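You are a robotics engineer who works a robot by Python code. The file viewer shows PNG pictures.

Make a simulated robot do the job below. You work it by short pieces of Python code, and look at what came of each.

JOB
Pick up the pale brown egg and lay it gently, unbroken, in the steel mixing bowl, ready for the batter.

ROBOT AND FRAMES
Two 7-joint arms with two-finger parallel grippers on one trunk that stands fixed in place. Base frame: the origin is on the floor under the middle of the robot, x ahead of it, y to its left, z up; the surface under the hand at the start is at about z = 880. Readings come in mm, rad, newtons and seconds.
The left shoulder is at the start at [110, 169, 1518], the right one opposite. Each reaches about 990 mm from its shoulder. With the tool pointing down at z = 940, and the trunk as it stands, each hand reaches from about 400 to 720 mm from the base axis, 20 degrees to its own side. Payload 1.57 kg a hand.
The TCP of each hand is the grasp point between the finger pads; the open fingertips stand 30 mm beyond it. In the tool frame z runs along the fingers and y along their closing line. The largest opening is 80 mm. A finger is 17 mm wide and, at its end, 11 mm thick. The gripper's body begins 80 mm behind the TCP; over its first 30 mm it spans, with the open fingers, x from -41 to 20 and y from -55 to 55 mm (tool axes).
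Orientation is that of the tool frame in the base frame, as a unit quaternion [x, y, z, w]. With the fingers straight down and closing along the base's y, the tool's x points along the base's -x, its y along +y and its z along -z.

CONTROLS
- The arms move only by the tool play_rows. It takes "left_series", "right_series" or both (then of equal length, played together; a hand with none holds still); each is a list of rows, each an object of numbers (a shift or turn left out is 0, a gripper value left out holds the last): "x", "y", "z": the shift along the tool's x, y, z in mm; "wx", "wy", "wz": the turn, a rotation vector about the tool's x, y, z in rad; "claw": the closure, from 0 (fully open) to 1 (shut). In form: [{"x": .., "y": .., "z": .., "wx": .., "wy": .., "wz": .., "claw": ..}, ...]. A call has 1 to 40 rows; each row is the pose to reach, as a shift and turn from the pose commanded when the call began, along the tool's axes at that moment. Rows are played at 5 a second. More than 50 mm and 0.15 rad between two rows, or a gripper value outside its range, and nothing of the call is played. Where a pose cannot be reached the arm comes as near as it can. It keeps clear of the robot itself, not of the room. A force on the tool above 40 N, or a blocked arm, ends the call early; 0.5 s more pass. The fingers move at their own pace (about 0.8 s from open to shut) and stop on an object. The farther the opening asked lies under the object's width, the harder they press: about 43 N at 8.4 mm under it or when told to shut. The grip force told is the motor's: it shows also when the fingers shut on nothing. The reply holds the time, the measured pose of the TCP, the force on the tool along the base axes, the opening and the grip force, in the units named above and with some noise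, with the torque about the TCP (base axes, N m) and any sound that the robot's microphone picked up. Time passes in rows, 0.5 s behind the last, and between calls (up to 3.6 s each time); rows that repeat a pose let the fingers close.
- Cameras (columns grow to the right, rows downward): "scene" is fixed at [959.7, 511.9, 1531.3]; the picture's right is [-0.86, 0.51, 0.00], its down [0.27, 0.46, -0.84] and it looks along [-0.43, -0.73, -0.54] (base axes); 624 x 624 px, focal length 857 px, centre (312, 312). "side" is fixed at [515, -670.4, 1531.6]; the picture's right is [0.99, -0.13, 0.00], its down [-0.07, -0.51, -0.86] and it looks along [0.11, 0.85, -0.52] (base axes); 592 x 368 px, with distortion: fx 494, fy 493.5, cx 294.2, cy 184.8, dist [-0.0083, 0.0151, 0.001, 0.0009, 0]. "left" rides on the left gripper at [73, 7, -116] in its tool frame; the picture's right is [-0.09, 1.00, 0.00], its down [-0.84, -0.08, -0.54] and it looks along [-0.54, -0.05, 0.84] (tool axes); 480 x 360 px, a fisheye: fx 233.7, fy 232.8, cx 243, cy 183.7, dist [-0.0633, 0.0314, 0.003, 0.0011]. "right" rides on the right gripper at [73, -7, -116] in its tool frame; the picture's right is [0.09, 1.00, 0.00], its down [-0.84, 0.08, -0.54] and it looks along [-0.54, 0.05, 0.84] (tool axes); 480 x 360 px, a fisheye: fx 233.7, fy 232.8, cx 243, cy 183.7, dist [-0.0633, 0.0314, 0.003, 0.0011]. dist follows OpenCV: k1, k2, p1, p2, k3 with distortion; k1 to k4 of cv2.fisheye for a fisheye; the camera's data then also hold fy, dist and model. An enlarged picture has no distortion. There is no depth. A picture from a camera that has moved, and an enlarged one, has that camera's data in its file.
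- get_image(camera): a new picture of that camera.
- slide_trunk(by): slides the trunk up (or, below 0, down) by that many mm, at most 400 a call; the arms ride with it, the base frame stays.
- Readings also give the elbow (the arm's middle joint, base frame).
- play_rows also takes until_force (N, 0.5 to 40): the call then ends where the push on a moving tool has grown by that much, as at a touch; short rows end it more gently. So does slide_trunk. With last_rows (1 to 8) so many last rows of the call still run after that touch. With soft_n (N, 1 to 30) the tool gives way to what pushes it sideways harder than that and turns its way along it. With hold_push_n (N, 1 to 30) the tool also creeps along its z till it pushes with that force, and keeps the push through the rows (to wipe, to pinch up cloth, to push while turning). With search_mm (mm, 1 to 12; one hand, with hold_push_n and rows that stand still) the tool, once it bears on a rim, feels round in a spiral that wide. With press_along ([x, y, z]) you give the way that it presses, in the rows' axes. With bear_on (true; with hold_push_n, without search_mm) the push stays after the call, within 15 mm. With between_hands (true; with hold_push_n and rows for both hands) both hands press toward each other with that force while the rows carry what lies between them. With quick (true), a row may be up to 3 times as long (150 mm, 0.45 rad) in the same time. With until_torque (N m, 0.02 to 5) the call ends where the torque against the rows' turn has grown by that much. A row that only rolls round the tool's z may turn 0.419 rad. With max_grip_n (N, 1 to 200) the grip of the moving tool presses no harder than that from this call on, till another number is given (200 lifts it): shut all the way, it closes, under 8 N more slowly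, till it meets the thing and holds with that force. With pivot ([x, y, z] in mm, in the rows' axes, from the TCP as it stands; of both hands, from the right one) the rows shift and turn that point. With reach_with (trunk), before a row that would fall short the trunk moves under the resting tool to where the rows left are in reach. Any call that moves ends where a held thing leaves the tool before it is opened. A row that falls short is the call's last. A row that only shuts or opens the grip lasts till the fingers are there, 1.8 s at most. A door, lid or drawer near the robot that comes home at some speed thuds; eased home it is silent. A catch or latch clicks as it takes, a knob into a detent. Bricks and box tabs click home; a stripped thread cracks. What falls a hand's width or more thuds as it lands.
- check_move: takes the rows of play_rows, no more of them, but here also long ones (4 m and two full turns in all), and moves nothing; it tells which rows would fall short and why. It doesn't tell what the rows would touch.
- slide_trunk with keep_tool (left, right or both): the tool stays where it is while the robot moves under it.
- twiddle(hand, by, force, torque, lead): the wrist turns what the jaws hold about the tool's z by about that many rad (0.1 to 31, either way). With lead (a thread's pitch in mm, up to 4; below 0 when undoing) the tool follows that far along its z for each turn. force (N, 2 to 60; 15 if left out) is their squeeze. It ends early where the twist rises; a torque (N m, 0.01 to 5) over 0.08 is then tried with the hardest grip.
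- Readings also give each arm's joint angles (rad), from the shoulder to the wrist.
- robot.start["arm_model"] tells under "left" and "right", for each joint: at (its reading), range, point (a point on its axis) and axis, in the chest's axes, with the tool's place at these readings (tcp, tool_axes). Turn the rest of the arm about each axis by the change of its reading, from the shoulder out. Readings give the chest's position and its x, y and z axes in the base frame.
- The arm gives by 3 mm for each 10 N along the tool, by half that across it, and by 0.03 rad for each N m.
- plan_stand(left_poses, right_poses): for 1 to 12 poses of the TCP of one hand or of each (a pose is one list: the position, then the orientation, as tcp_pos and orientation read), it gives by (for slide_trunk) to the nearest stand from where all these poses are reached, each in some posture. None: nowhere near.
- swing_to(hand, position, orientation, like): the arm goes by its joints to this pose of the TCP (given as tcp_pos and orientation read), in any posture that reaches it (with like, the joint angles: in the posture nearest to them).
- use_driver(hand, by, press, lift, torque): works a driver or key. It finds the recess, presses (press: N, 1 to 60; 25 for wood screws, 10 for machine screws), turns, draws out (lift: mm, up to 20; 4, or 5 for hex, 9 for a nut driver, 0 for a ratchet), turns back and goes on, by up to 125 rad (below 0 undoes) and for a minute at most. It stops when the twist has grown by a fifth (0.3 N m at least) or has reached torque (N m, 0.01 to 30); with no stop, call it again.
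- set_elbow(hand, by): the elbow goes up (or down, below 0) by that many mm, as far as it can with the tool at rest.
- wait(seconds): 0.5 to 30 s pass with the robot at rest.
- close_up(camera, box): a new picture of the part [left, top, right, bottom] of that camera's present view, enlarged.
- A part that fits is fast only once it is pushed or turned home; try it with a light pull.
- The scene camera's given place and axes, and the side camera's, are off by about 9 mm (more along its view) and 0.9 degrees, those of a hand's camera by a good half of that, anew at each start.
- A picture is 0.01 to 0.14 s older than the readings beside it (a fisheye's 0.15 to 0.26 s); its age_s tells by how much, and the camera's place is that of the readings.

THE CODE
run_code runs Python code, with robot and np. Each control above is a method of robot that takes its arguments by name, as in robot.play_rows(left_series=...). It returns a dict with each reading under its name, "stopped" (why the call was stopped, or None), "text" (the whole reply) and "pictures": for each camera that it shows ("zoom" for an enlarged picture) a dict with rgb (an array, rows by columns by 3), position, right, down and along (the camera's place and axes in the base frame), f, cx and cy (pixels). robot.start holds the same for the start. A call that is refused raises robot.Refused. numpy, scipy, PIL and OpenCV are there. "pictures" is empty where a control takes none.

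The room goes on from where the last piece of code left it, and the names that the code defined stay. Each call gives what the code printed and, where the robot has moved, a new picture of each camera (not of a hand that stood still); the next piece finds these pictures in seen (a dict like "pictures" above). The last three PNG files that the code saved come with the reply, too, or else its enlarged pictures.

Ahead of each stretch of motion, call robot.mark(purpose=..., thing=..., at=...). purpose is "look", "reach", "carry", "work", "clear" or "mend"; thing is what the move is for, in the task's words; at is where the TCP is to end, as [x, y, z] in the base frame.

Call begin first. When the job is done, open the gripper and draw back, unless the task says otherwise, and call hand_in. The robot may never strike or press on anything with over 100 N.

Request:
begin()

```text
The code runs in /workdir/runs/start0.
time: 0.0
left_tcp_pos: [666.7, 269.4, 1229.3]
left_orientation: [0.0, 1.0, -0.001, -0.001]
left_wrist_force: [0.1, 0.1, 0.5]
left_torque: [0.01, 0.02, -0.01]
left_opening: 80.0
left_grip_force: 0.1
left_joint angles: [0.916, 0.63, -0.469, 0.056, 0.278, -0.656, 0.108]
left_elbow: [469.5, 292.7, 1461.7]
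right_tcp_pos: [626.8, -339.5, 1207.6]
right_orientation: [0.0, 1.0, 0.0, -0.001]
right_wrist_force: [0.0, -0.1, -0.2]
right_torque: [0.02, -0.02, 0.02]
right_opening: 79.9
right_grip_force: 0.0
right_joint angles: [1.236, 0.648, -0.583, 0.044, 0.358, -0.625, 0.016]
right_elbow: [429.3, -342.7, 1457.9]
trunk travel left (down, up): [-831.0, 59.0]
chest position: [4.8, 0.6, 1431.9]
chest axes: [[1.0, -0.0002, -0.0032], [0.0002, 1.0, 0.0002], [0.0032, -0.0002, 1.0]]
at 0 s; pictures: scene, right, left, side
```

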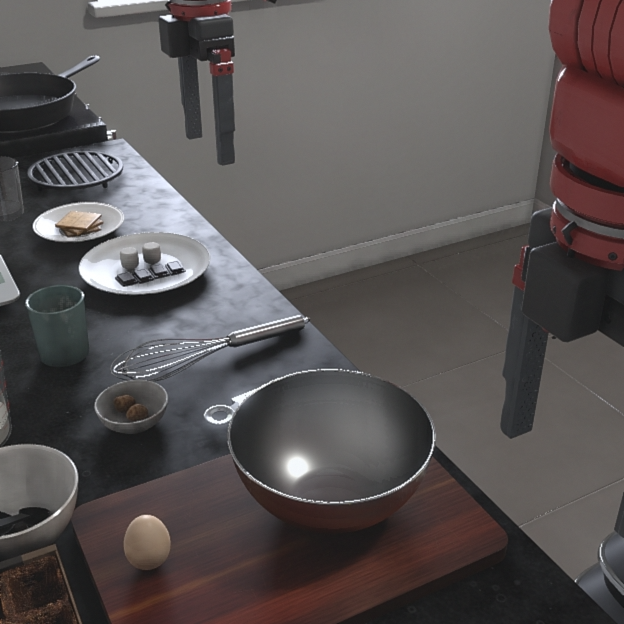

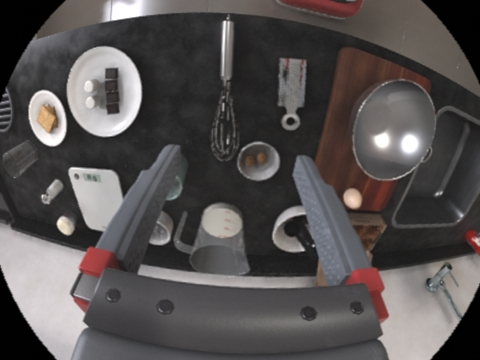

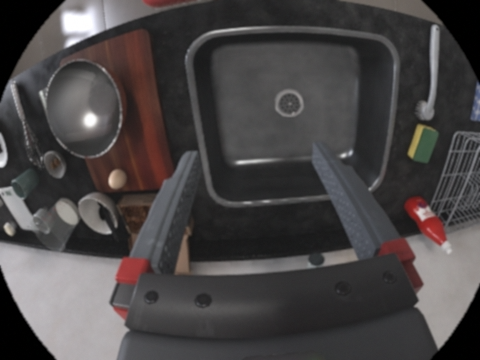

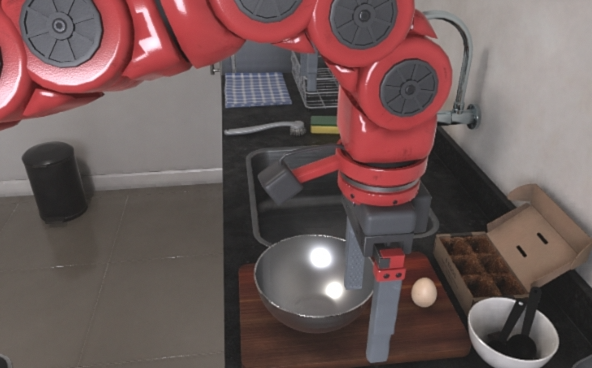

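```python
import json
print(robot.start.keys())
for k,p in robot.start['pictures'].items():
    print(k,{a:b for a,b in p.items() if a!='rgb'})
print(robot.start['arm_model'])
from PIL import Image
Z={}
Z['se']=robot.close_up(camera='scene',box=[95,490,199,594])['pictures']['zoom']
Z['de']=robot.close_up(camera='side',box=[380,252,468,332])['pictures']['zoom']
for k,p in Z.items():
    print(k,p['rgb'].shape,{a:b for a,b in p.items() if a!='rgb'})
    Image.fromarray(p['rgb']).save(k+'.png')
```

```text
dict_keys(['stopped', 'text', 'time', 'left_tcp_pos', 'left_orientation', 'left_wrist_force', 'left_torque', 'left_opening', 'left_grip_force', 'left_joint angles', 'left_elbow', 'right_tcp_pos', 'right_orientation', 'right_wrist_force', 'right_torque', 'right_opening', 'right_grip_force', 'right_joint angles', 'right_elbow', 'trunk travel left (down, up)', 'chest position', 'chest axes', 'pictures', 'arm_model'])
scene {'position': array([ 959.7,  511.9, 1531.3]), 'right': array([-0.8606,  0.5093,  0.    ]), 'down': array([ 0.2729,  0.4612, -0.8443]), 'along': array([-0.43  , -0.7266, -0.5359]), 'f': 857.2, 'cx': 312.0, 'cy': 312.0, 'age_s': 0.031}
right {'position': array([ 554.3, -346.9, 1323.8]), 'right': array([-0.0911,  0.9959, -0.0016]), 'down': array([0.8378, 0.0775, 0.5405]), 'along': array([ 0.5383,  0.0479, -0.8413]), 'f': 233.7, 'cx': 243.0, 'cy': 183.7, 'fy': 232.8, 'dist': array([-0.0633,  0.0314,  0.003 ,  0.0011]), 'model': 'fisheye', 'age_s': 0.198}
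left {'position': array([ 593.4,  275.2, 1343.9]), 'right': array([ 0.0921,  0.9957, -0.0023]), 'down': array([ 0.8368, -0.0762,  0.5422]), 'along': array([ 0.5397, -0.0518, -0.8403]), 'f': 233.7, 'cx': 243.0, 'cy': 183.7, 'fy': 232.8, 'dist': array([-0.0633,  0.0314,  0.003 ,  0.0011]), 'model': 'fisheye', 'age_s': 0.248}
side {'position': array([ 515. , -670.4, 1531.6]), 'right': array([ 0.9918, -0.1277,  0.    ]), 'down': array([-0.0658, -0.5114, -0.8568]), 'along': array([ 0.1094,  0.8498, -0.5157]), 'f': 494.0, 'cx': 294.2, 'cy': 184.8, 'fy': 493.5, 'dist': array([-0.0083,  0.0151,  0.001 ,  0.0009,  0.    ]), 'model': 'radial', 'age_s': 0.059}
{'left': {'at': [0.9163, 0.62971, -0.46949, 0.05533, 0.27838, -0.65572, 0.10838], 'range': [[-2.46091, 2.46091], [-0.41888, 0.64577], [-0.62832, 0.62832], [-0.29671, 0.64577], [-2.86234, 2.86234], [-0.68068, 0.68068], [-3.00197, 3.00197]], 'point': [[105.1, 169.7, 85.9], [159.6, 240.0, -63.2], [243.1, 306.3, -28.8], [464.2, 291.0, 32.3], [516.9, 285.3, 54.9], [657.4, 270.0, 16.5], [657.7, 269.9, -43.5]], 'axis': [[-0.0032, 0.0002, 1.0], [2.3802, -1.8261, 0.008], [-0.3869, -0.496, 1.8985], [0.0118, -3.8707, -1.0088], [-0.9146, 0.0994, -0.392], [-0.3248, -2.9824, 0.0017], [-0.0062, 0.0012, 1.0]], 'slides': [False, False, False, False, False, False, False], 'tcp': [658.7, 269.7, -198.5], 'tool_axes': [[-1.0, 0.0001, -0.0062], [0.0001, 1.0, -0.0012], [0.0062, -0.0012, -1.0]]}, 'right': {'at': [1.23657, 0.64717, -0.58329, 0.04363, 0.35692, -0.62535, 0.01641], 'range': [[-2.46091, 2.46091], [-0.41888, 0.64577], [-0.62832, 0.62832], [-0.29671, 0.64577], [-2.86234, 2.86234], [-0.68068, 0.68068], [-3.00197, 3.00197]], 'point': [[105.1, -169.1, 85.9], [135.1, -254.2, -60.6], [197.3, -336.8, -22.1], [422.3, -341.9, 25.3], [477.2, -341.0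, 42.9], [617.8, -338.7, -4.8], [618.1, -338.7, -64.8]], 'axis': [[0.0032, -0.0002, -1.0], [-2.834, -0.9842, -0.0089], [0.2436, -0.6845, -1.8634], [-0.3657, -3.7542, 1.3312], [0.9522, 0.0155, 0.3052], [0.0487, -2.9996, 0.0002], [0.0052, 0.0, -1.0]], 'slides': [False, False, False, False, False, False, False], 'tcp': [618.9, -338.7, -219.8], 'tool_axes': [[-1.0, 0.0001, -0.0052], [0.0001, 1.0, 0.0], [0.0052, 0.0, -1.0]]}}
se (624, 624, 3) {'position': array([ 959.7,  511.9, 1531.3]), 'right': array([-0.8606,  0.5093,  0.    ]), 'down': array([ 0.2729,  0.4612, -0.8443]), 'along': array([-0.43  , -0.7266, -0.5359]), 'f': 5143.3, 'cx': 1302.0, 'cy': -1068.0, 'age_s': 0.031}
de (373, 592, 3) {'position': array([ 515. , -670.4, 1531.6]), 'right': array([ 0.9918, -0.1277,  0.    ]), 'down': array([-0.0658, -0.5114, -0.8568]), 'along': array([ 0.1094,  0.8498, -0.5157]), 'f': 2302.5, 'cx': -308.9, 'cy': -313.4, 'age_s': 0.059}
at 0 s; pictures: se.png, de.png
```

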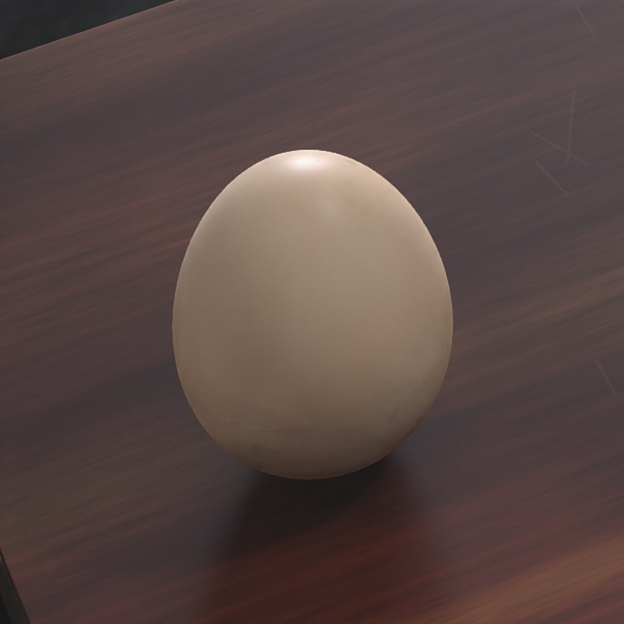

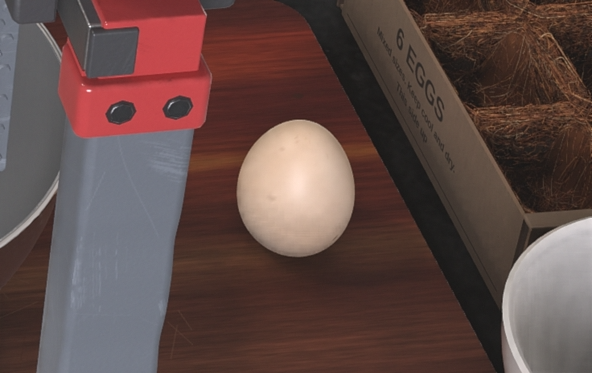

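```python
Z['le']=robot.close_up(camera='left',box=[87,155,147,205])['pictures']['zoom']
Z['re']=robot.close_up(camera='right',box=[322,175,382,225])['pictures']['zoom']
for k in ['le','re']:
    p=Z[k]
    print(k,p['rgb'].shape,{a:b for a,b in p.items() if a!='rgb'})
    Image.fromarray(p['rgb']).save(k+'.png')
```

```text
le (480, 480, 3) {'position': array([ 593.4,  275.2, 1343.9]), 'right': array([ 0.0921,  0.9957, -0.0023]), 'down': array([ 0.8368, -0.0762,  0.5422]), 'along': array([ 0.5397, -0.0518, -0.8403]), 'f': 1267.5, 'cx': 1037.9, 'cy': 264.8, 'age_s': 0.248}
re (480, 480, 3) {'position': array([ 554.3, -346.9, 1323.8]), 'right': array([-0.0911,  0.9959, -0.0016]), 'down': array([0.8378, 0.0775, 0.5405]), 'along': array([ 0.5383,  0.0479, -0.8413]), 'f': 1372.9, 'cx': -486.4, 'cy': 125.5, 'age_s': 0.198}
at 0 s; pictures: le.png, re.png
```

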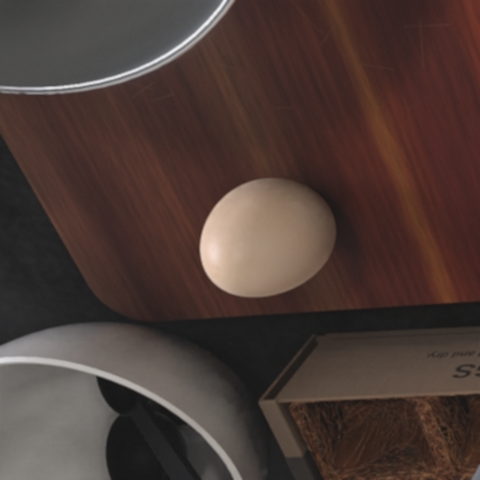

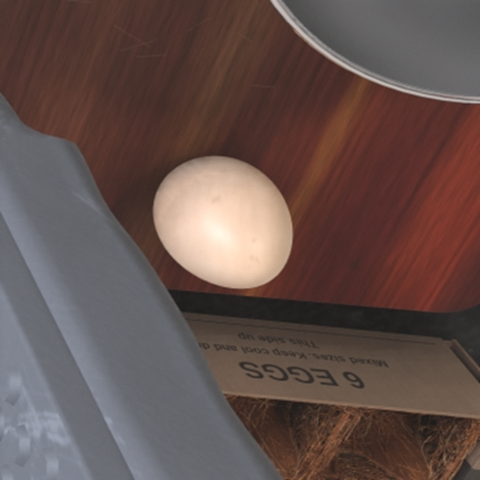

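```python
import cv2
def ray(p,u,v):
    if 'dist' in p and p.get('model')=='fisheye':
        K=np.array([[p['f'],0,p['cx']],[0,p['fy'],p['cy']],[0,0,1]])
        x,y=cv2.fisheye.undistortPoints(np.array([[[u,v]]],float),K,np.array(p['dist']))[0,0]
    elif 'dist' in p:
        K=np.array([[p['f'],0,p['cx']],[0,p['fy'],p['cy']],[0,0,1]])
        x,y=cv2.undistortPoints(np.array([[[u,v]]],float),K,np.array(p['dist']))[0,0]
    else:
        x,y=(u-p['cx'])/p['f'],(v-p['cy'])/p['f']
    d=p['right']*x+p['down']*y+p['along']
    return p['position'],d/np.linalg.norm(d)
def tri(rs):
    A=np.zeros((3,3));b=np.zeros(3)
    for o,d in rs:
        M=np.eye(3)-np.outer(d,d);A+=M;b+=M@o
    X=np.linalg.solve(A,b)
    return X,[np.round((np.eye(3)-np.outer(d,d))@(o-X),1) for o,d in rs]
E={'se':(312.5,316,280),'de':(295.5,189,118),'le':(268,237,117),'re':(223,222,120)}
rs={k:ray(Z[k],*E[k][:2]) for k in E}
X,res=tri(list(rs.values()));print(X,res)
print(tri([rs['le'],rs['re']]),tri([rs['se'],rs['de']]))
for k in E:
    print(k,E[k][2]*np.dot(X-Z[k]['position'],Z[k]['along'])/Z[k]['f'])
Z['sb']=robot.close_up(camera='scene',box=[212,330,452,570])['pictures']['zoom']
Z['lb']=robot.close_up(camera='left',box=[35,50,135,170])['pictures']['zoom']
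Z['rb']=robot.close_up(camera='right',box=[340,70,445,190])['pictures']['zoom']
Z['db']=robot.close_up(camera='side',box=[230,220,400,350])['pictures']['zoom']
for k in ['sb','lb','rb']:
    Image.fromarray(Z[k]['rgb']).save(k+'.png')
```

```text
[821.74850172 -55.16900957 919.48019026] [array([-15.3,   4.9,  -0.6]), array([ 2.8, -1.4,  0. ]), array([ 4. ,  3.4, -0.4]), array([ 8.5, -6.9,  1. ])]
(array([832.02334922, -57.65013177, 913.16755748]), [array([-2.2,  0.2, -1.4]), array([ 2.2, -0.2,  1.4])]) (array([815.20126561, -54.05905549, 919.54032099]), [array([-8.9,  3.5, -1. ]), array([ 8.9, -3.5,  1. ])])
se 43.50965379081406
de 44.691469524912044
le 45.87625543369914
re 43.53666243876399
at 0 s; pictures: sb.png, lb.png, rb.png
```

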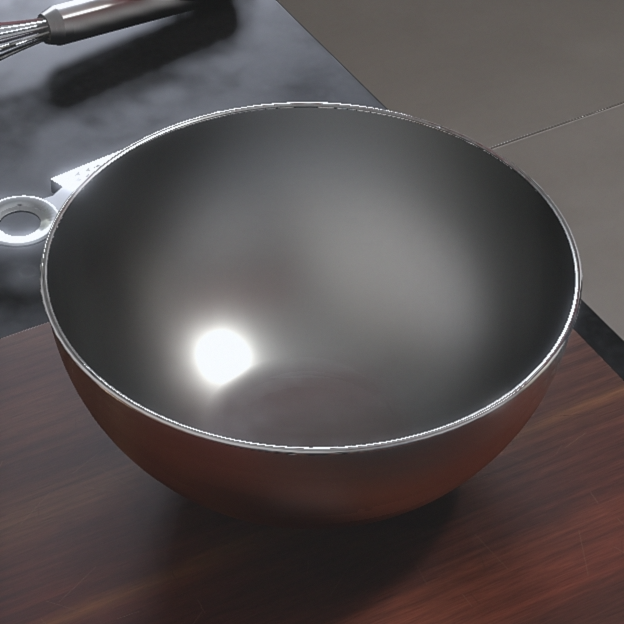

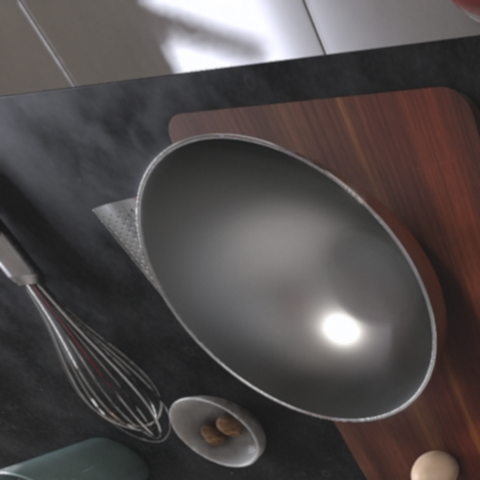

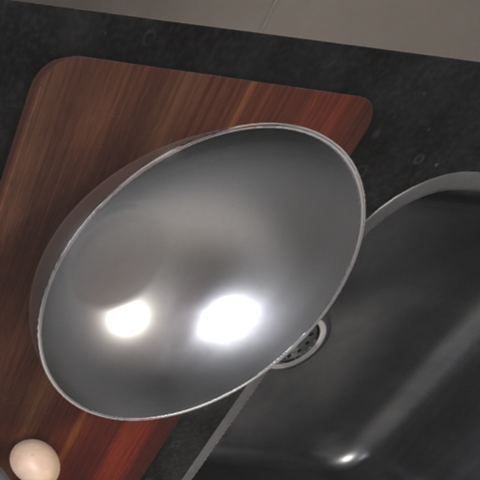

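```python
from scipy.optimize import least_squares
from scipy.spatial.transform import Rotation as Rot
rim={'sb':[(43,275),(580,285),(312,104),(312,451),(120,153),(495,150),(100,385),(520,385),(200,437),(420,437)],
'lb':[(137,210),(215,135),(435,345),(350,419),(163,293),(330,175),(250,385)],
'rb':[(39,330),(128,418),(365,212),(270,124),(322,320),(270,368),(120,185)]}
def onz(p,u,v,z):
    o,d=ray(p,u,v);return o+d*(z-o[2])/d[2]
def f(q,keys):
    return [np.linalg.norm(onz(Z[k],u,v,q[2])[:2]-q[:2])-q[3] for k in keys for u,v in rim[k]]
for keys in (['sb','lb','rb'],['lb','rb']):
    s=least_squares(f,[660,-70,980,95],args=(keys,));print(s.x,np.round(s.fun,1))
Image.fromarray(Z['db']['rgb']).save('db.png')
def quat(tilt,yaw=0):
    # tilt>0: fingers point forward
    R0=Rot.from_quat([0,1,0,0])
    return (Rot.from_euler('z',yaw,degrees=True)*Rot.from_euler('y',-tilt,degrees=True)*R0)
for t in (0,5,10,15):
    q=list(quat(t).as_quat())
    P=[[828,-56,1060]+q,[828,-56,930]+q,[665,-70,1060]+q,[665,-70,935]+q]
    print(t,robot.plan_stand(right_poses=P)['text'])
    print(t,robot.plan_stand(left_poses=P)['text'])
```

```text
[624.93809468 -43.22194003 982.30204641 100.91654906] [-13.9  13.7   0.2  -1.  -10.1  11.8  -9.8   8.3  -4.9   4.   -3.   -7.
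   2.7   6.1  -0.4  -5.7   5.1  12.6  11.3 -11.   -8.9  -2.8   0.8   2. ]
[634.04686183 -46.91669729 978.89637439 102.61265245] [ 1.3  1.1 -1.3 -3.5 -0.8  0.4 -1.6  2.6  2.3 -1.4 -2.2  1.8  1.3  0.2]
0 by: None
0 by: None
5 by: None
5 by: None
10 by: None
10 by: None
15 by: None
15 by: None
at 0 s; pictures: scene, side, db.png
```

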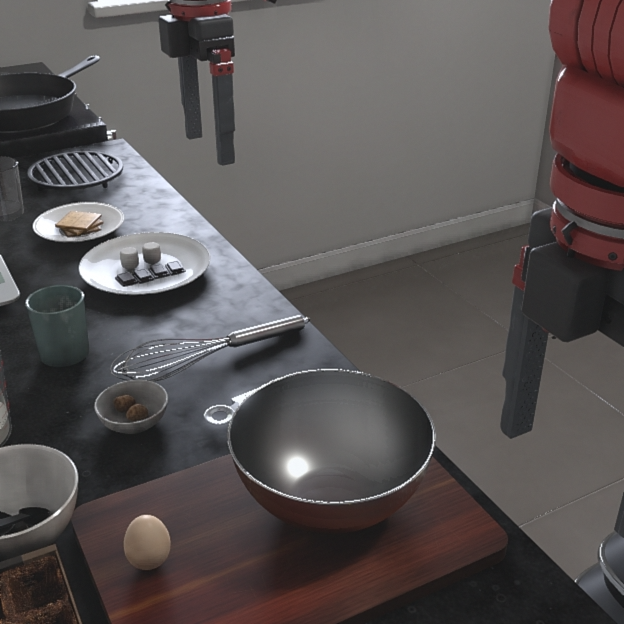

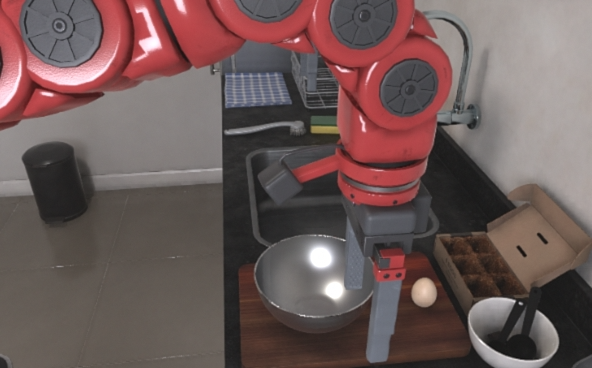

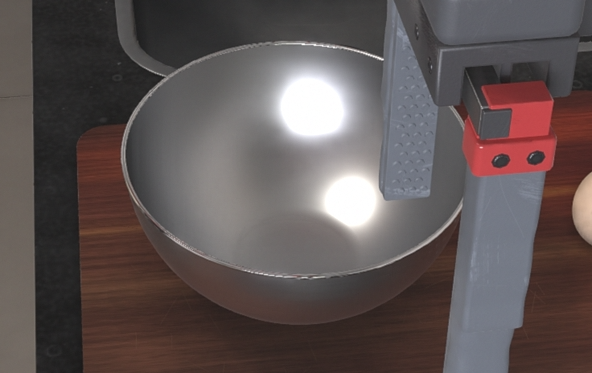

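```python
for t in (0,10,20,30,40):
    q=list(quat(t).as_quat())
    out=[]
    for P in ([828,-56,1040],[828,-56,925],[632,-47,1060],[632,-47,930]):
        out.append((robot.plan_stand(right_poses=[P+q])['text'],robot.plan_stand(left_poses=[P+q])['text']))
    print(t,out)
```

```text
0 [('by: None', 'by: None'), ('by: None', 'by: None'), ('by: 0.0', 'by: 0.0'), ('by: -100.0', 'by: -200.0')]
10 [('by: None', 'by: None'), ('by: None', 'by: None'), ('by: 0.0', 'by: 0.0'), ('by: -100.0', 'by: -100.0')]
20 [('by: None', 'by: None'), ('by: None', 'by: None'), ('by: 0.0', 'by: 0.0'), ('by: 0.0', 'by: -100.0')]
30 [('by: -200.0', 'by: None'), ('by: -400.0', 'by: None'), ('by: 0.0', 'by: 0.0'), ('by: 0.0', 'by: 0.0')]
40 [('by: -200.0', 'by: -300.0'), ('by: -300.0', 'by: -400.0'), ('by: 0.0', 'by: 0.0'), ('by: 0.0', 'by: 0.0')]
at 0 s; pictures: scene, side
```

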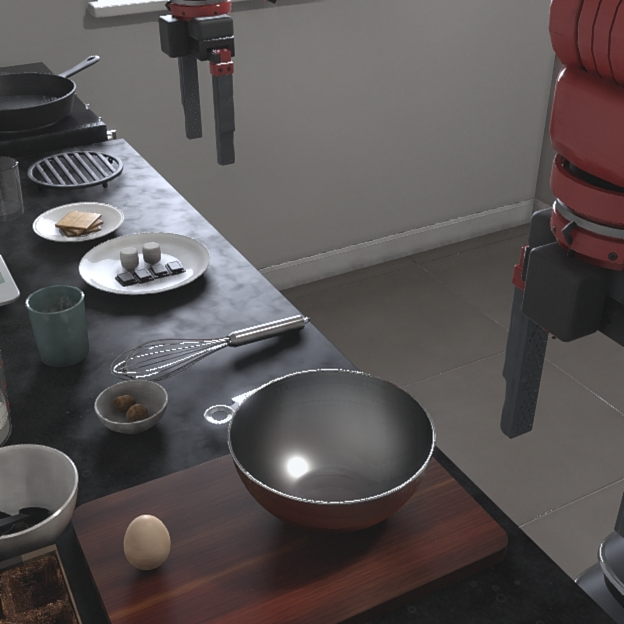

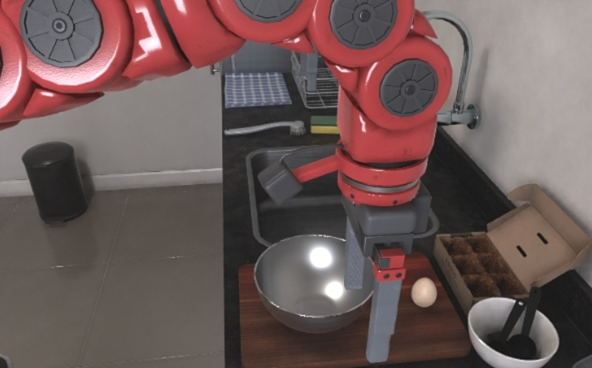

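```python
AM=robot.start['arm_model']
CP=np.array(robot.start['chest position']);CA=np.array(robot.start['chest axes']).T
def fk(q,hand='right',dz=0):
    m=AM[hand];R=np.eye(3);t=np.zeros(3);pts=[]
    for i in range(7):
        a=np.array(m['axis'][i]);p=np.array(m['point'][i])
        pts.append(R@p+t)
        Ri=Rot.from_rotvec(a*(q[i]-m['at'][i])).as_matrix()
        t=R@(p-Ri@p)+t;R=R@Ri
    P=R@np.array(m['tcp'])+t;T=R@np.array(m['tool_axes']).T
    w=lambda v:CA@v+CP+[0,0,dz]
    return w(P),CA@T,[w(p) for p in pts]
def ik(P,Rt,dz,hand='right',q0=None):
    m=AM[hand];rg=np.array(m['range']);q0=np.clip(m['at'] if q0 is None else q0,rg[:,0]+1e-4,rg[:,1]-1e-4)
    def f(q):
        p,T,_=fk(q,hand,dz)
        return np.r_[p-P,200*Rot.from_matrix(T@Rt.as_matrix().T).as_rotvec(),0.05*(q-q0)]
    s=least_squares(f,q0,bounds=(rg[:,0],rg[:,1]))
    return s.x,np.linalg.norm(s.fun[:6])
print(np.round(fk(AM['right']['at'])[2]))
for dz in (-150,-200,-250,-300,-350,-400):
    print(dz,[(t,round(ik(np.array([826,-56,925]),quat(t,9),dz)[1],1)) for t in (15,20,25,30,35,40)])
q,e=ik(np.array([826,-56,925]),quat(30,9),-300);print(q,e,np.round(fk(q,dz=-300)[2]))
```

```text
[[ 110. -169. 1517.]
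 [ 140. -254. 1371.]
 [ 202. -336. 1409.]
 [ 427. -341. 1456.]
 [ 482. -341. 1473.]
 [ 623. -338. 1425.]
 [ 623. -338. 1365.]]
-150 [(15, np.float64(36.1)), (20, np.float64(24.4)), (25, np.float64(13.0)), (30, np.float64(2.0)), (35, np.float64(0.0)), (40, np.float64(0.0))]
-200 [(15, np.float64(31.5)), (20, np.float64(19.4)), (25, np.float64(7.5)), (30, np.float64(0.0)), (35, np.float64(0.0)), (40, np.float64(0.0))]
-250 [(15, np.float64(30.1)), (20, np.float64(17.8)), (25, np.float64(5.6)), (30, np.float64(0.0)), (35, np.float64(0.0)), (40, np.float64(0.0))]
-300 [(15, np.float64(32.0)), (20, np.float64(19.5)), (25, np.float64(7.1)), (30, np.float64(0.0)), (35, np.float64(0.0)), (40, np.float64(0.0))]
-350 [(15, np.float64(36.9)), (20, np.float64(24.2)), (25, np.float64(11.7)), (30, np.float64(0.0)), (35, np.float64(0.0)), (40, np.float64(0.0))]
-400 [(15, np.float64(44.6)), (20, np.float64(31.9)), (25, np.float64(19.3)), (30, np.float64(6.7)), (35, np.float64(0.0)), (40, np.float64(0.0))]
[ 0.22834408  0.53976625 -0.24640802  0.11820675 -0.0334995  -0.52197367
  0.10415373] 6.296834640449557e-05 [[ 110. -169. 1217.]
 [ 198. -189. 1071.]
 [ 308. -182. 1076.]
 [ 528. -122. 1101.]
 [ 577. -108. 1129.]
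 [ 720.  -73. 1111.]
 [ 749.  -68. 1059.]]
at 0 s; pictures: none, as the robot has not moved
```

```python
for t in (31,33,35,38):
    q=list(quat(t,9).as_quat());qb=list(quat(10,9).as_quat())
    print(t,robot.plan_stand(right_poses=[[828,-56,922]+q])['text'],robot.plan_stand(right_poses=[[828,-56,922]+q,[815,-58,1040]+q,[632,-47,1050]+qb,[632,-47,925]+qb])['text'])
Z['f1']=robot.close_up(camera='right',box=[135,130,205,200])['pictures']['zoom']
Z['f2']=robot.close_up(camera='right',box=[275,140,345,210])['pictures']['zoom']
Z['cam']=robot.close_up(camera='side',box=[240,120,460,368])['pictures']['zoom']
for k in ['f1','f2','cam']:
    Image.fromarray(Z[k]['rgb']).resize((Z[k]['rgb'].shape[1]*2,Z[k]['rgb'].shape[0]*2),Image.BICUBIC).save(k+'.png')
```

```text
31 by: -400.0 by: None
33 by: -300.0 by: None
35 by: -300.0 by: None
38 by: -300.0 by: None
at 0 s; pictures: scene, side, f1.png, f2.png, cam.png
```

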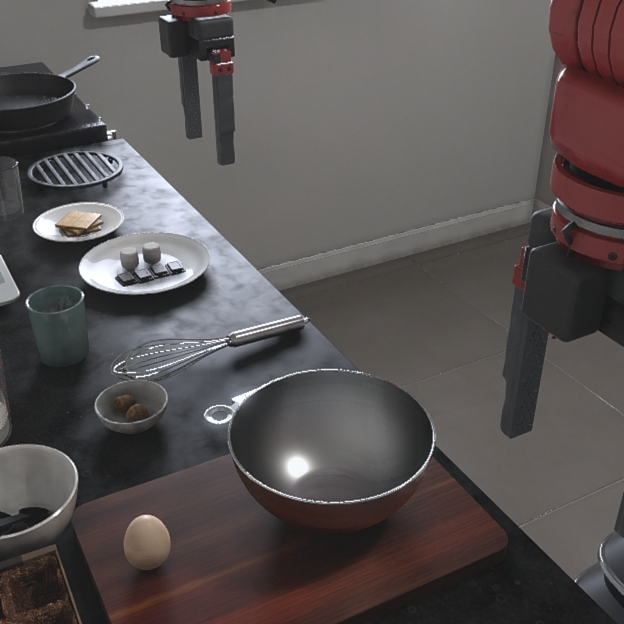

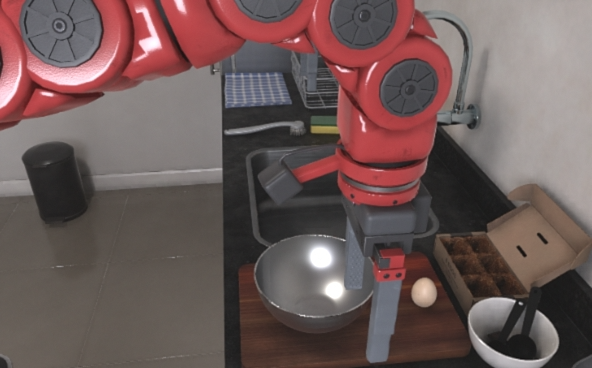

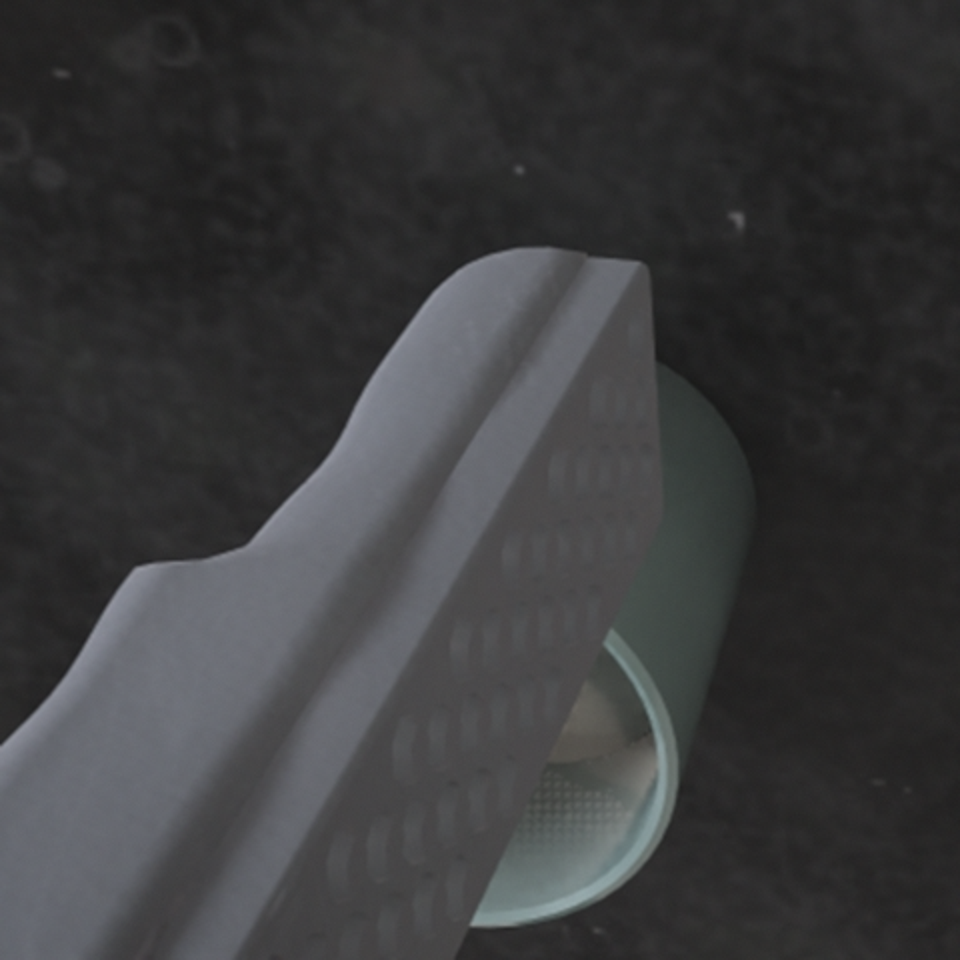

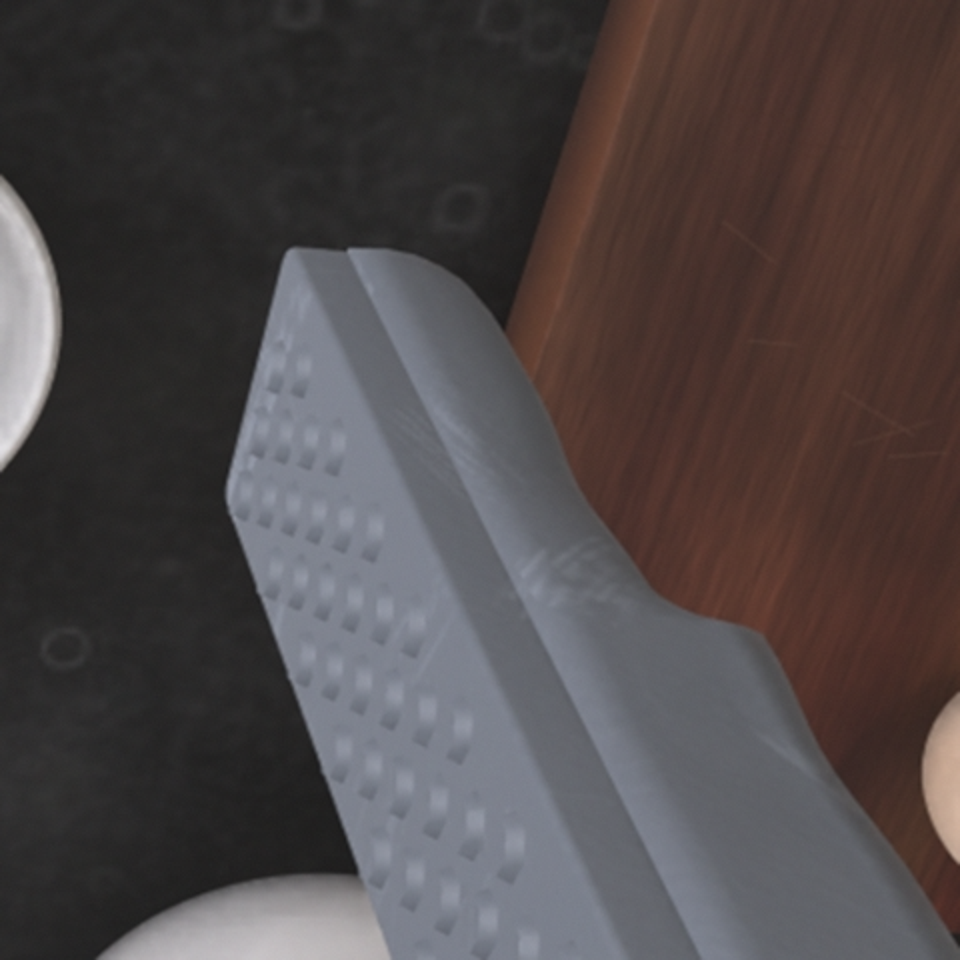

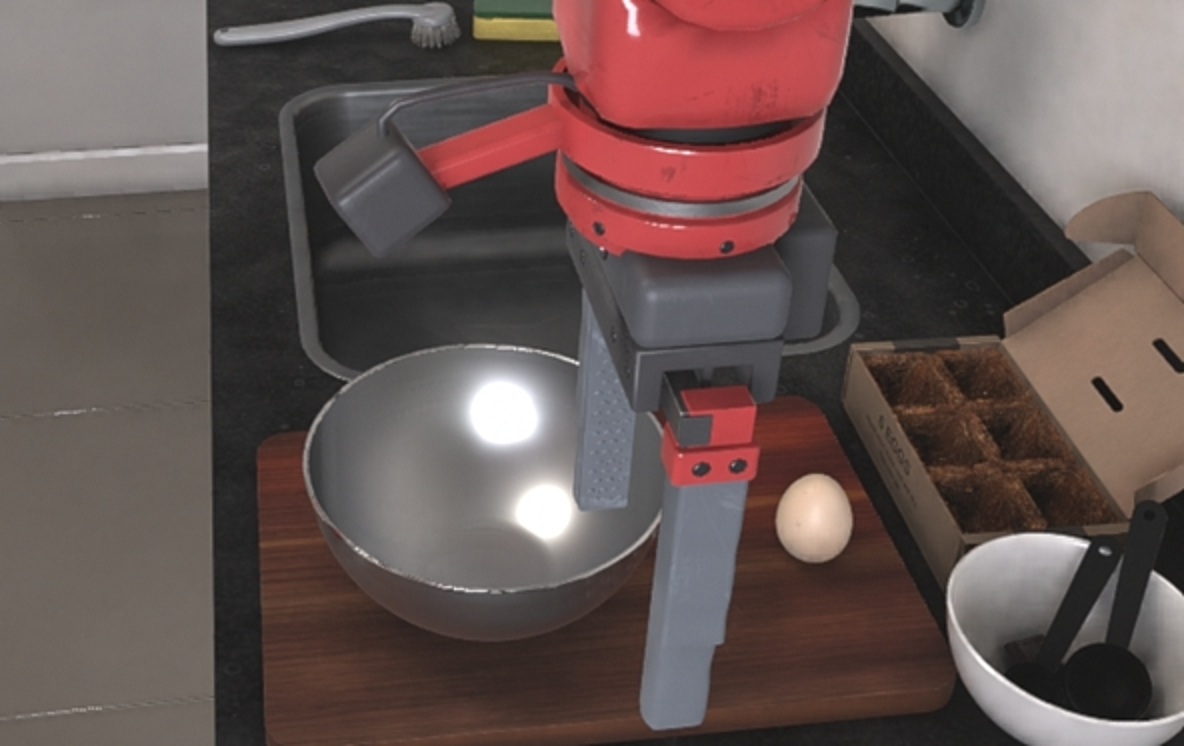

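```python
for dz in (-170,-200,-230,-260,-300):
    for nm,P,t in (('egg',[825,-56,922],33),('egg',[825,-56,922],36),('up',[810,-58,1030],35),('over',[632,-47,1030],25),('over',[632,-47,1030],15),('in',[632,-47,925],10),('in',[632,-47,925],0)):
        q,e=ik(np.array(P),quat(t,9),dz);print(dz,nm,t,round(e,1),np.round(q,2))
Z['g1']=robot.close_up(camera='left',box=[155,135,225,205])['pictures']['zoom']
Z['g2']=robot.close_up(camera='left',box=[290,130,360,200])['pictures']['zoom']
Z['sf']=robot.close_up(camera='scene',box=[155,80,259,184])['pictures']['zoom']
for k in ['g1','g2','sf']:
    Image.fromarray(Z[k]['rgb']).save(k+'.png')
```

```text
-170 egg 33 0.0 [ 0.27  0.44 -0.29  0.11 -0.19 -0.41  0.11]
-170 egg 36 0.0 [ 0.35  0.44 -0.35  0.1  -0.26 -0.39  0.16]
-170 up 35 0.0 [ 0.52  0.55 -0.47  0.07 -0.1  -0.44  0.27]
-170 over 25 60.4 [ 0.74  0.65 -0.63  0.04  0.28 -0.54  0.42]
-170 over 15 34.5 [ 0.74  0.65 -0.63  0.04  0.31 -0.58  0.43]
-170 in 10 0.0 [ 0.64  0.62 -0.63 -0.09  0.23 -0.38  0.39]
-170 in 0 0.0 [ 0.65  0.54 -0.6  -0.    0.05 -0.53  0.39]
-200 egg 33 0.0 [ 0.32  0.47 -0.33  0.1  -0.19 -0.43  0.14]
-200 egg 36 0.0 [ 0.4   0.47 -0.39  0.09 -0.24 -0.4   0.19]
-200 up 35 0.0 [ 0.52  0.57 -0.46  0.08 -0.05 -0.46  0.26]
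-200 over 25 59.8 [ 0.77  0.65 -0.63  0.09  0.31 -0.61  0.45]
-200 over 15 33.5 [ 0.77  0.65 -0.63  0.09  0.33 -0.63  0.46]
-200 in 10 7.0 [ 0.67  0.65 -0.63 -0.07  0.3  -0.43  0.37]
-200 in 0 0.0 [ 0.68  0.57 -0.61  0.01  0.13 -0.55  0.4 ]
-230 egg 33 0.0 [ 0.35  0.49 -0.35  0.1  -0.16 -0.44  0.16]
-230 egg 36 0.0 [ 0.43  0.49 -0.41  0.09 -0.2  -0.41  0.21]
-230 up 35 0.0 [ 0.51  0.59 -0.44  0.09  0.   -0.48  0.25]
-230 over 25 55.0 [ 0.8   0.65 -0.63  0.14  0.33 -0.66  0.49]
-230 over 15 28.7 [ 0.8   0.65 -0.63  0.14  0.35 -0.68  0.5 ]
-230 in 10 16.0 [ 0.7   0.65 -0.63 -0.02  0.31 -0.5   0.39]
-230 in 0 0.0 [ 0.7   0.6  -0.62  0.03  0.22 -0.58  0.41]
-260 egg 33 0.0 [ 0.37  0.51 -0.36  0.1  -0.12 -0.46  0.17]
-260 egg 36 0.0 [ 0.44  0.52 -0.41  0.09 -0.15 -0.43  0.22]
-260 up 35 0.0 [ 0.48  0.6  -0.41  0.1   0.05 -0.51  0.24]
-260 over 25 48.7 [ 0.83  0.65 -0.63  0.17  0.37 -0.68  0.51]
-260 over 15 30.0 [ 0.83  0.65 -0.63  0.16  0.4  -0.68  0.51]
-260 in 10 20.7 [ 0.73  0.65 -0.63  0.02  0.32 -0.56  0.41]
-260 in 0 0.0 [ 0.72  0.62 -0.61  0.04  0.29 -0.61  0.42]
-300 egg 33 0.0 [ 0.36  0.54 -0.34  0.11 -0.06 -0.49  0.17]
-300 egg 36 0.0 [ 0.44  0.55 -0.41  0.09 -0.09 -0.46  0.22]
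-300 up 35 0.0 [ 0.41  0.62 -0.35  0.11  0.09 -0.54  0.21]
-300 over 25 48.9 [ 0.89  0.65 -0.63  0.2   0.44 -0.68  0.52]
-300 over 15 45.6 [ 0.89  0.65 -0.63  0.19  0.48 -0.68  0.53]
-300 in 10 20.8 [ 0.77  0.65 -0.63  0.08  0.34 -0.64  0.46]
-300 in 0 0.0 [ 0.72  0.65 -0.6   0.07  0.37 -0.66  0.44]
at 0 s; pictures: g1.png, g2.png, sf.png
```

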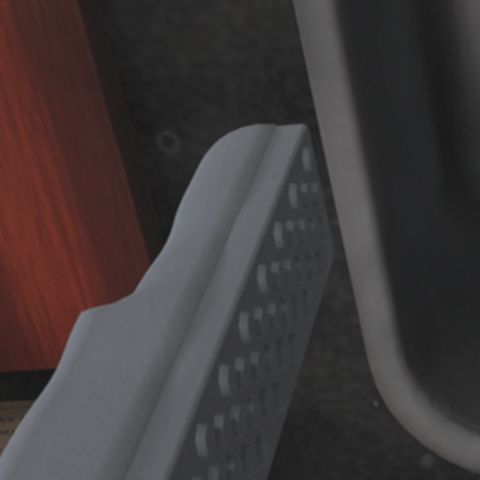

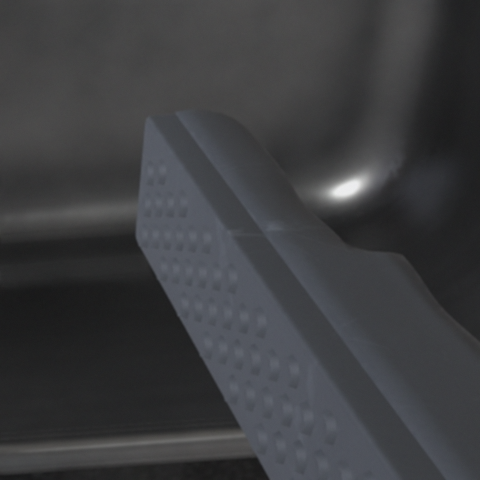

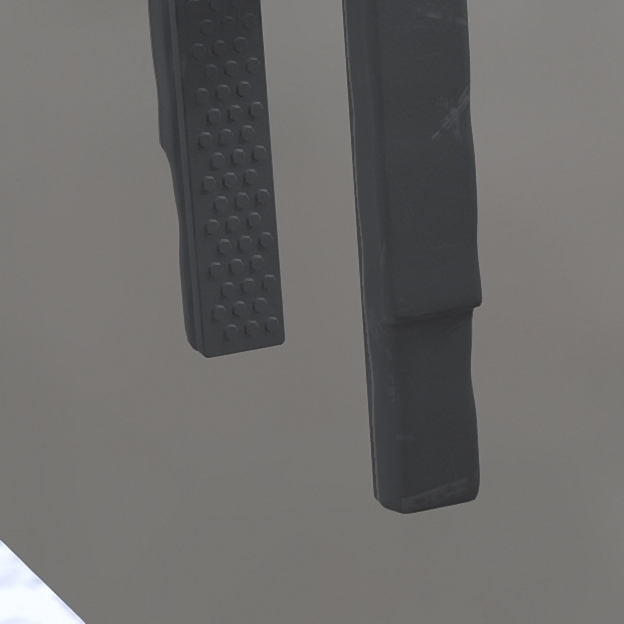

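```python
S=robot.start
def pose(r,h): return np.array(r[h+'_tcp_pos']),Rot.from_quat(r[h+'_orientation'])
camof={'se':'scene','sb':'scene','sf':'scene','de':'side','db':'side','cam':'side','le':'left','lb':'left','g1':'left','g2':'left','re':'right','rb':'right','f1':'right','f2':'right'}
ci={'scene':0,'side':1,'left':2,'right':3}
def corr(p,c):
    B=np.array([p['right'],p['down'],p['along']]).T
    B2=B@Rot.from_rotvec(c[3:]).as_matrix()
    q=dict(p);q['position']=p['position']+B@c[:3];q['right'],q['down'],q['along']=B2.T
    return q
def T(h,v): p,R=pose(S,h);return p+R.apply(v)
known=[('f1',324,131,T('right',[8,-40,30])),('f1',332,258,T('right',[-8,-40,30])),('f2',144,123,T('right',[8,40,30])),('f2',112,249,T('right',[-8,40,30])),
('g1',307,123,T('left',[8,-40,30])),('g1',334,253,T('left',[-8,-40,30])),('g2',147,116,T('left',[8,40,30])),('g2',135,238,T('left',[-8,40,30])),
('sf',205,358,T('right',[-8,-40,30])),('sf',285,343,T('right',[8,-40,30])),
('db',385,200,T('right',[8,40,30])),('db',430,197,T('right',[-8,40,30]))]
rim['db']=[(123,155),(290,42),(300,276),(165,79),(170,232),(430,237),(380,58)]
def perp(o,d,X): 
    v=X-o;return (v-d*(v@d))/np.linalg.norm(v)
def ba(x):
    C=x[:24].reshape(4,6);egg=x[24:27];b=x[27:31];D=x[31]
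    P={k:corr(Z[k],C[ci[camof[k]]]) for k in camof}
    r=[]
    for i in range(4):
        s=1 if i<2 else .55
        r+=list(C[i,:3]/(np.array([5,5,8])*s))+list(C[i,3:]/(0.009*s))
    for k,u,v,X in known:
        r+=list(perp(*ray(P[k],u,v),X)/(0.003))
    for k in E:
        o,d=ray(P[k],*E[k][:2]);r+=list(perp(o,d,egg)/0.002)
    for k in rim:
        for u,v in rim[k]:
            r.append((np.linalg.norm(onz(P[k],u,v,b[2])[:2]-b[:2])-b[3])/1.5)
    r.append(D-44)
    return np.array(r)
x0=np.r_[np.zeros(24),826,-56,916,632,-47,980,101,44]
s=least_squares(ba,x0,x_scale=np.r_[np.tile([5,5,5,.01,.01,.01],4),np.ones(8)])
cov=np.linalg.inv(s.jac.T@s.jac)
CC=s.x[:24].reshape(4,6)
np.set_printoptions(suppress=True,precision=3,linewidth=150)
print(CC,s.x[24:],np.sqrt(np.diag(cov))[24:],s.cost,np.abs(s.fun).max())
PC=lambda k:corr(Z[k],CC[ci[camof[k]]])
# board edge height
for z in (880,890,895,900):
    print(z,onz(PC('le'),140,320,z),onz(PC('le'),470,302,z),onz(PC('re'),200,291,z),onz(PC('re'),440,312,z),onz(PC('de'),400,192,z),onz(PC('se'),15,585,z))
```

```text
[[-5.106 -0.254 -0.195  0.004 -0.025 -0.009]
 [-0.248 -2.541 -0.773 -0.003  0.004 -0.002]
 [-7.68   1.997  1.066 -0.002 -0.003 -0.001]
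 [ 3.604 -1.977  4.077 -0.001  0.004 -0.   ]] [826.863 -60.24  922.427 633.531 -51.451 985.871 100.438  44.   ] [1.575 1.357 2.027 1.119 1.138 1.504 0.389 1.   ] 16.174963013059763 2.7927287409653636
880 [ 887.718 -169.481  880.   ] [891.351 -17.369 880.   ] [890.696 -26.369 880.   ] [892.415  77.622 880.   ] [890.042 -24.545 880.   ] [877.873 -70.533 880.   ]
890 [ 881.41  -160.069  890.   ] [884.964 -11.234 890.   ] [883.043 -33.583 890.   ] [884.723  68.041 890.   ] [884.306 -34.408 890.   ] [879.196 -61.634 890.   ]
895 [ 878.255 -155.362  895.   ] [881.77   -8.167 895.   ] [879.216 -37.19  895.   ] [880.877  63.25  895.   ] [881.439 -39.339 895.   ] [879.858 -57.185 895.   ]
900 [ 875.101 -150.656  900.   ] [878.577  -5.099 900.   ] [875.39  -40.797 900.   ] [877.031  58.46  900.   ] [878.571 -44.27  900.   ] [880.52  -52.736 900.   ]
at 0 s; pictures: none, as the robot has not moved
```

```python
def feas(P,dz,yaw=9):
    ok=[t for t in range(-20,50,3) if ik(np.array(P,float),quat(t,yaw),dz)[1]<0.5]
    return (ok[0],ok[-1]) if ok else None
for dz in (-200,-150,-100,-50,0):
    print(dz,[(P[0],P[2],feas(P,dz)) for P in ([818,-61,933],[800,-61,1020],[733,-56,1050],[670,-53,1020],[635,-52,980],[630,-52,937])])
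```

```text
-200 [(818, 933, (28, 49)), (800, 1020, (22, 49)), (733, 1050, (7, 25)), (670, 1020, (-8, 10)), (635, 980, (-17, 1)), (630, 937, (-20, 4))]
-150 [(818, 933, (28, 49)), (800, 1020, (22, 49)), (733, 1050, (4, 28)), (670, 1020, (-11, 10)), (635, 980, (-20, 4)), (630, 937, (-20, 49))]
-100 [(818, 933, (34, 49)), (800, 1020, (22, 49)), (733, 1050, (4, 37)), (670, 1020, (-11, 49)), (635, 980, (-20, 49)), (630, 937, (-20, 49))]
-50 [(818, 933, (43, 49)), (800, 1020, (25, 49)), (733, 1050, (4, 40)), (670, 1020, (-11, 49)), (635, 980, (-17, 49)), (630, 937, (-17, 49))]
0 [(818, 933, None), (800, 1020, (28, 49)), (733, 1050, (7, 40)), (670, 1020, (-8, 49)), (635, 980, (-14, 49)), (630, 937, (-11, 49))]
at 0 s; pictures: none, as the robot has not moved
```

```python
from scipy.spatial.transform import Slerp
from scipy.interpolate import CubicSpline
cmd=list(pose(S,'right'))
def mkrows(poses,claw=None):
    p0,R0=cmd;rows=[]
    for i,(p,R) in enumerate(poses):
        d=R0.inv().apply(np.array(p)-p0);w=(R0.inv()*R).as_rotvec()
        r=dict(zip(['x','y','z','wx','wy','wz'],map(float,np.r_[d,w])))
        if claw is not None: r['claw']=float(claw[i] if np.ndim(claw) else claw)
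        rows.append(r)
    return rows
def bez(ctrl,R1,n):
    P=[np.array(cmd[0],float)]+[np.array(c,float) for c in ctrl]
    sl=Slerp([0,1],Rot.concatenate([cmd[1],R1]));out=[]
    for i in range(1,n+1):
        s=(1-np.cos(np.pi*i/n))/2
        Q=P
        while len(Q)>1: Q=[a*(1-s)+b*s for a,b in zip(Q,Q[1:])]
        out.append((Q[0],sl(min(s,1))))
    return out
for dz in (150,180,210):
  for t in (33,36):
    Rg=quat(t,9)
    ps=bez([[775,-68,1015+dz]],Rg,14)+[(np.array([775,-68,1015+dz])*(1-s)+s*np.array([820,-61,931+dz]),Rg) for s in (.25,.5,.75,1)]
    print(dz,t,robot.check_move(right_series=mkrows(ps))['text'])
```

```text
150 33 every row is in reach
150 36 right hand would fall short: row 6, 7 (row 6: joint 3, 6 at its end (1 is at the shoulder); short by 33.0 mm and 0.07 rad; another posture of the arm reaches the last pose; with reach_with the robot looks for a place from which the rows are in reach)
180 33 every row is in reach
180 36 right hand would fall short: row 6 (row 6: joint 3, 6 at its end (1 is at the shoulder); short by 22.0 mm and 0.052 rad; another posture of the arm reaches the last pose; with reach_with the robot looks for a place from which the rows are in reach)
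210 33 every row is in reach
210 36 right hand would fall short: row 7 (row 7: joint 3, 6 at its end (1 is at the shoulder); short by 33.0 mm and 0.07 rad; another posture of the arm reaches the last pose; with reach_with the robot looks for a place from which the rows are in reach)
at 0 s; pictures: scene, side
```

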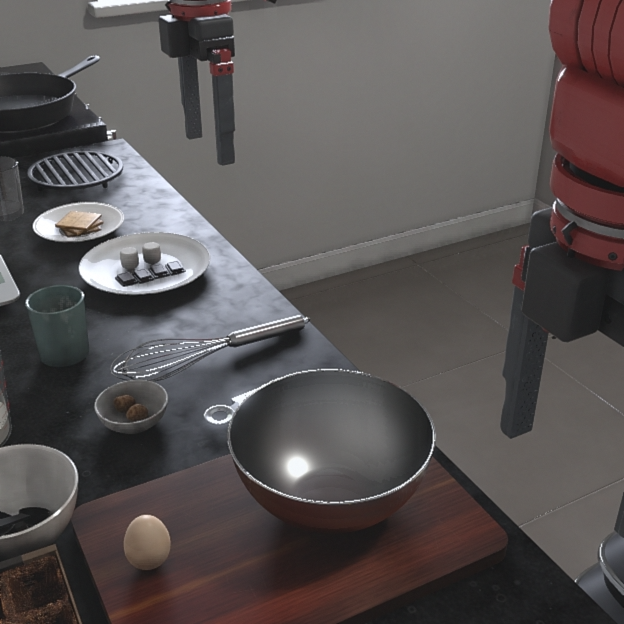

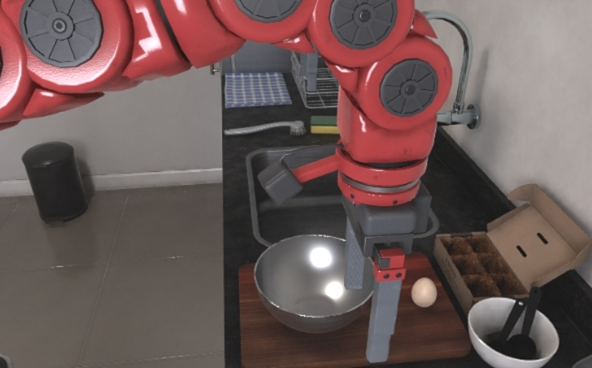

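```python
Rg=quat(33,9)
pre=np.array([790,-66,1010+170.])
ps=bez([[770,-240,1195],pre],Rg,14)
ps2=[(pre*(1-s)+s*np.array([819,-61,932+170]),Rg) for s in (.25,.5,.75,1)]
save=list(cmd)
for t in (33,28,20):
    cmd[:]=ps2[-1]
    ps3=bez([[700,-55,1105],[625,-53,1105],[625,-53,1000]],quat(t,9),14)+[(np.array([625,-53,980]),quat(t,9))]
    cmd[:]=save
    print(t,robot.check_move(right_series=mkrows(ps+ps2+ps3))['text'])
print(np.round([p for p,_ in ps3]))
```

```text
33 right hand would fall short: row 22, 23, 24, 25, 26, 27, 28, 29, 30, 31, 32, 33 (row 22: joint 2, 3 at its end (1 is at the shoulder); short by 14.0 mm and 0.0 rad; another posture of the arm reaches the last pose; with reach_with the robot looks for a place from which the rows are in reach)
28 right hand would fall short: row 22, 23, 24, 25, 26, 27, 28, 29, 30, 31, 32, 33 (row 22: joint 2, 3 at its end (1 is at the shoulder); short by 12.0 mm and 0.0 rad; another posture of the arm reaches the last pose; with reach_with the robot looks for a place from which the rows are in reach)
20 right hand would fall short: row 22, 23, 24, 25, 26, 27, 28, 29, 30, 31, 32, 33 (row 22: joint 2, 3 at its end (1 is at the shoulder); short by 7.0 mm and 0.0 rad; another posture of the arm reaches the last pose; with reach_with the robot looks for a place from which the rows are in reach)
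[[ 815.  -61. 1102.]
 [ 802.  -60. 1102.]
 [ 782.  -59. 1103.]
 [ 757.  -58. 1103.]
 [ 729.  -57. 1102.]
 [ 702.  -56. 1098.]
 [ 677.  -55. 1092.]
 [ 657.  -54. 1081.]
 [ 642.  -54. 1066.]
 [ 633.  -53. 1049.]
 [ 628.  -53. 1031.]
 [ 626.  -53. 1015.]
 [ 625.  -53. 1004.]
 [ 625.  -53. 1000.]
 [ 625.  -53.  980.]]
at 0 s; pictures: scene, side
```

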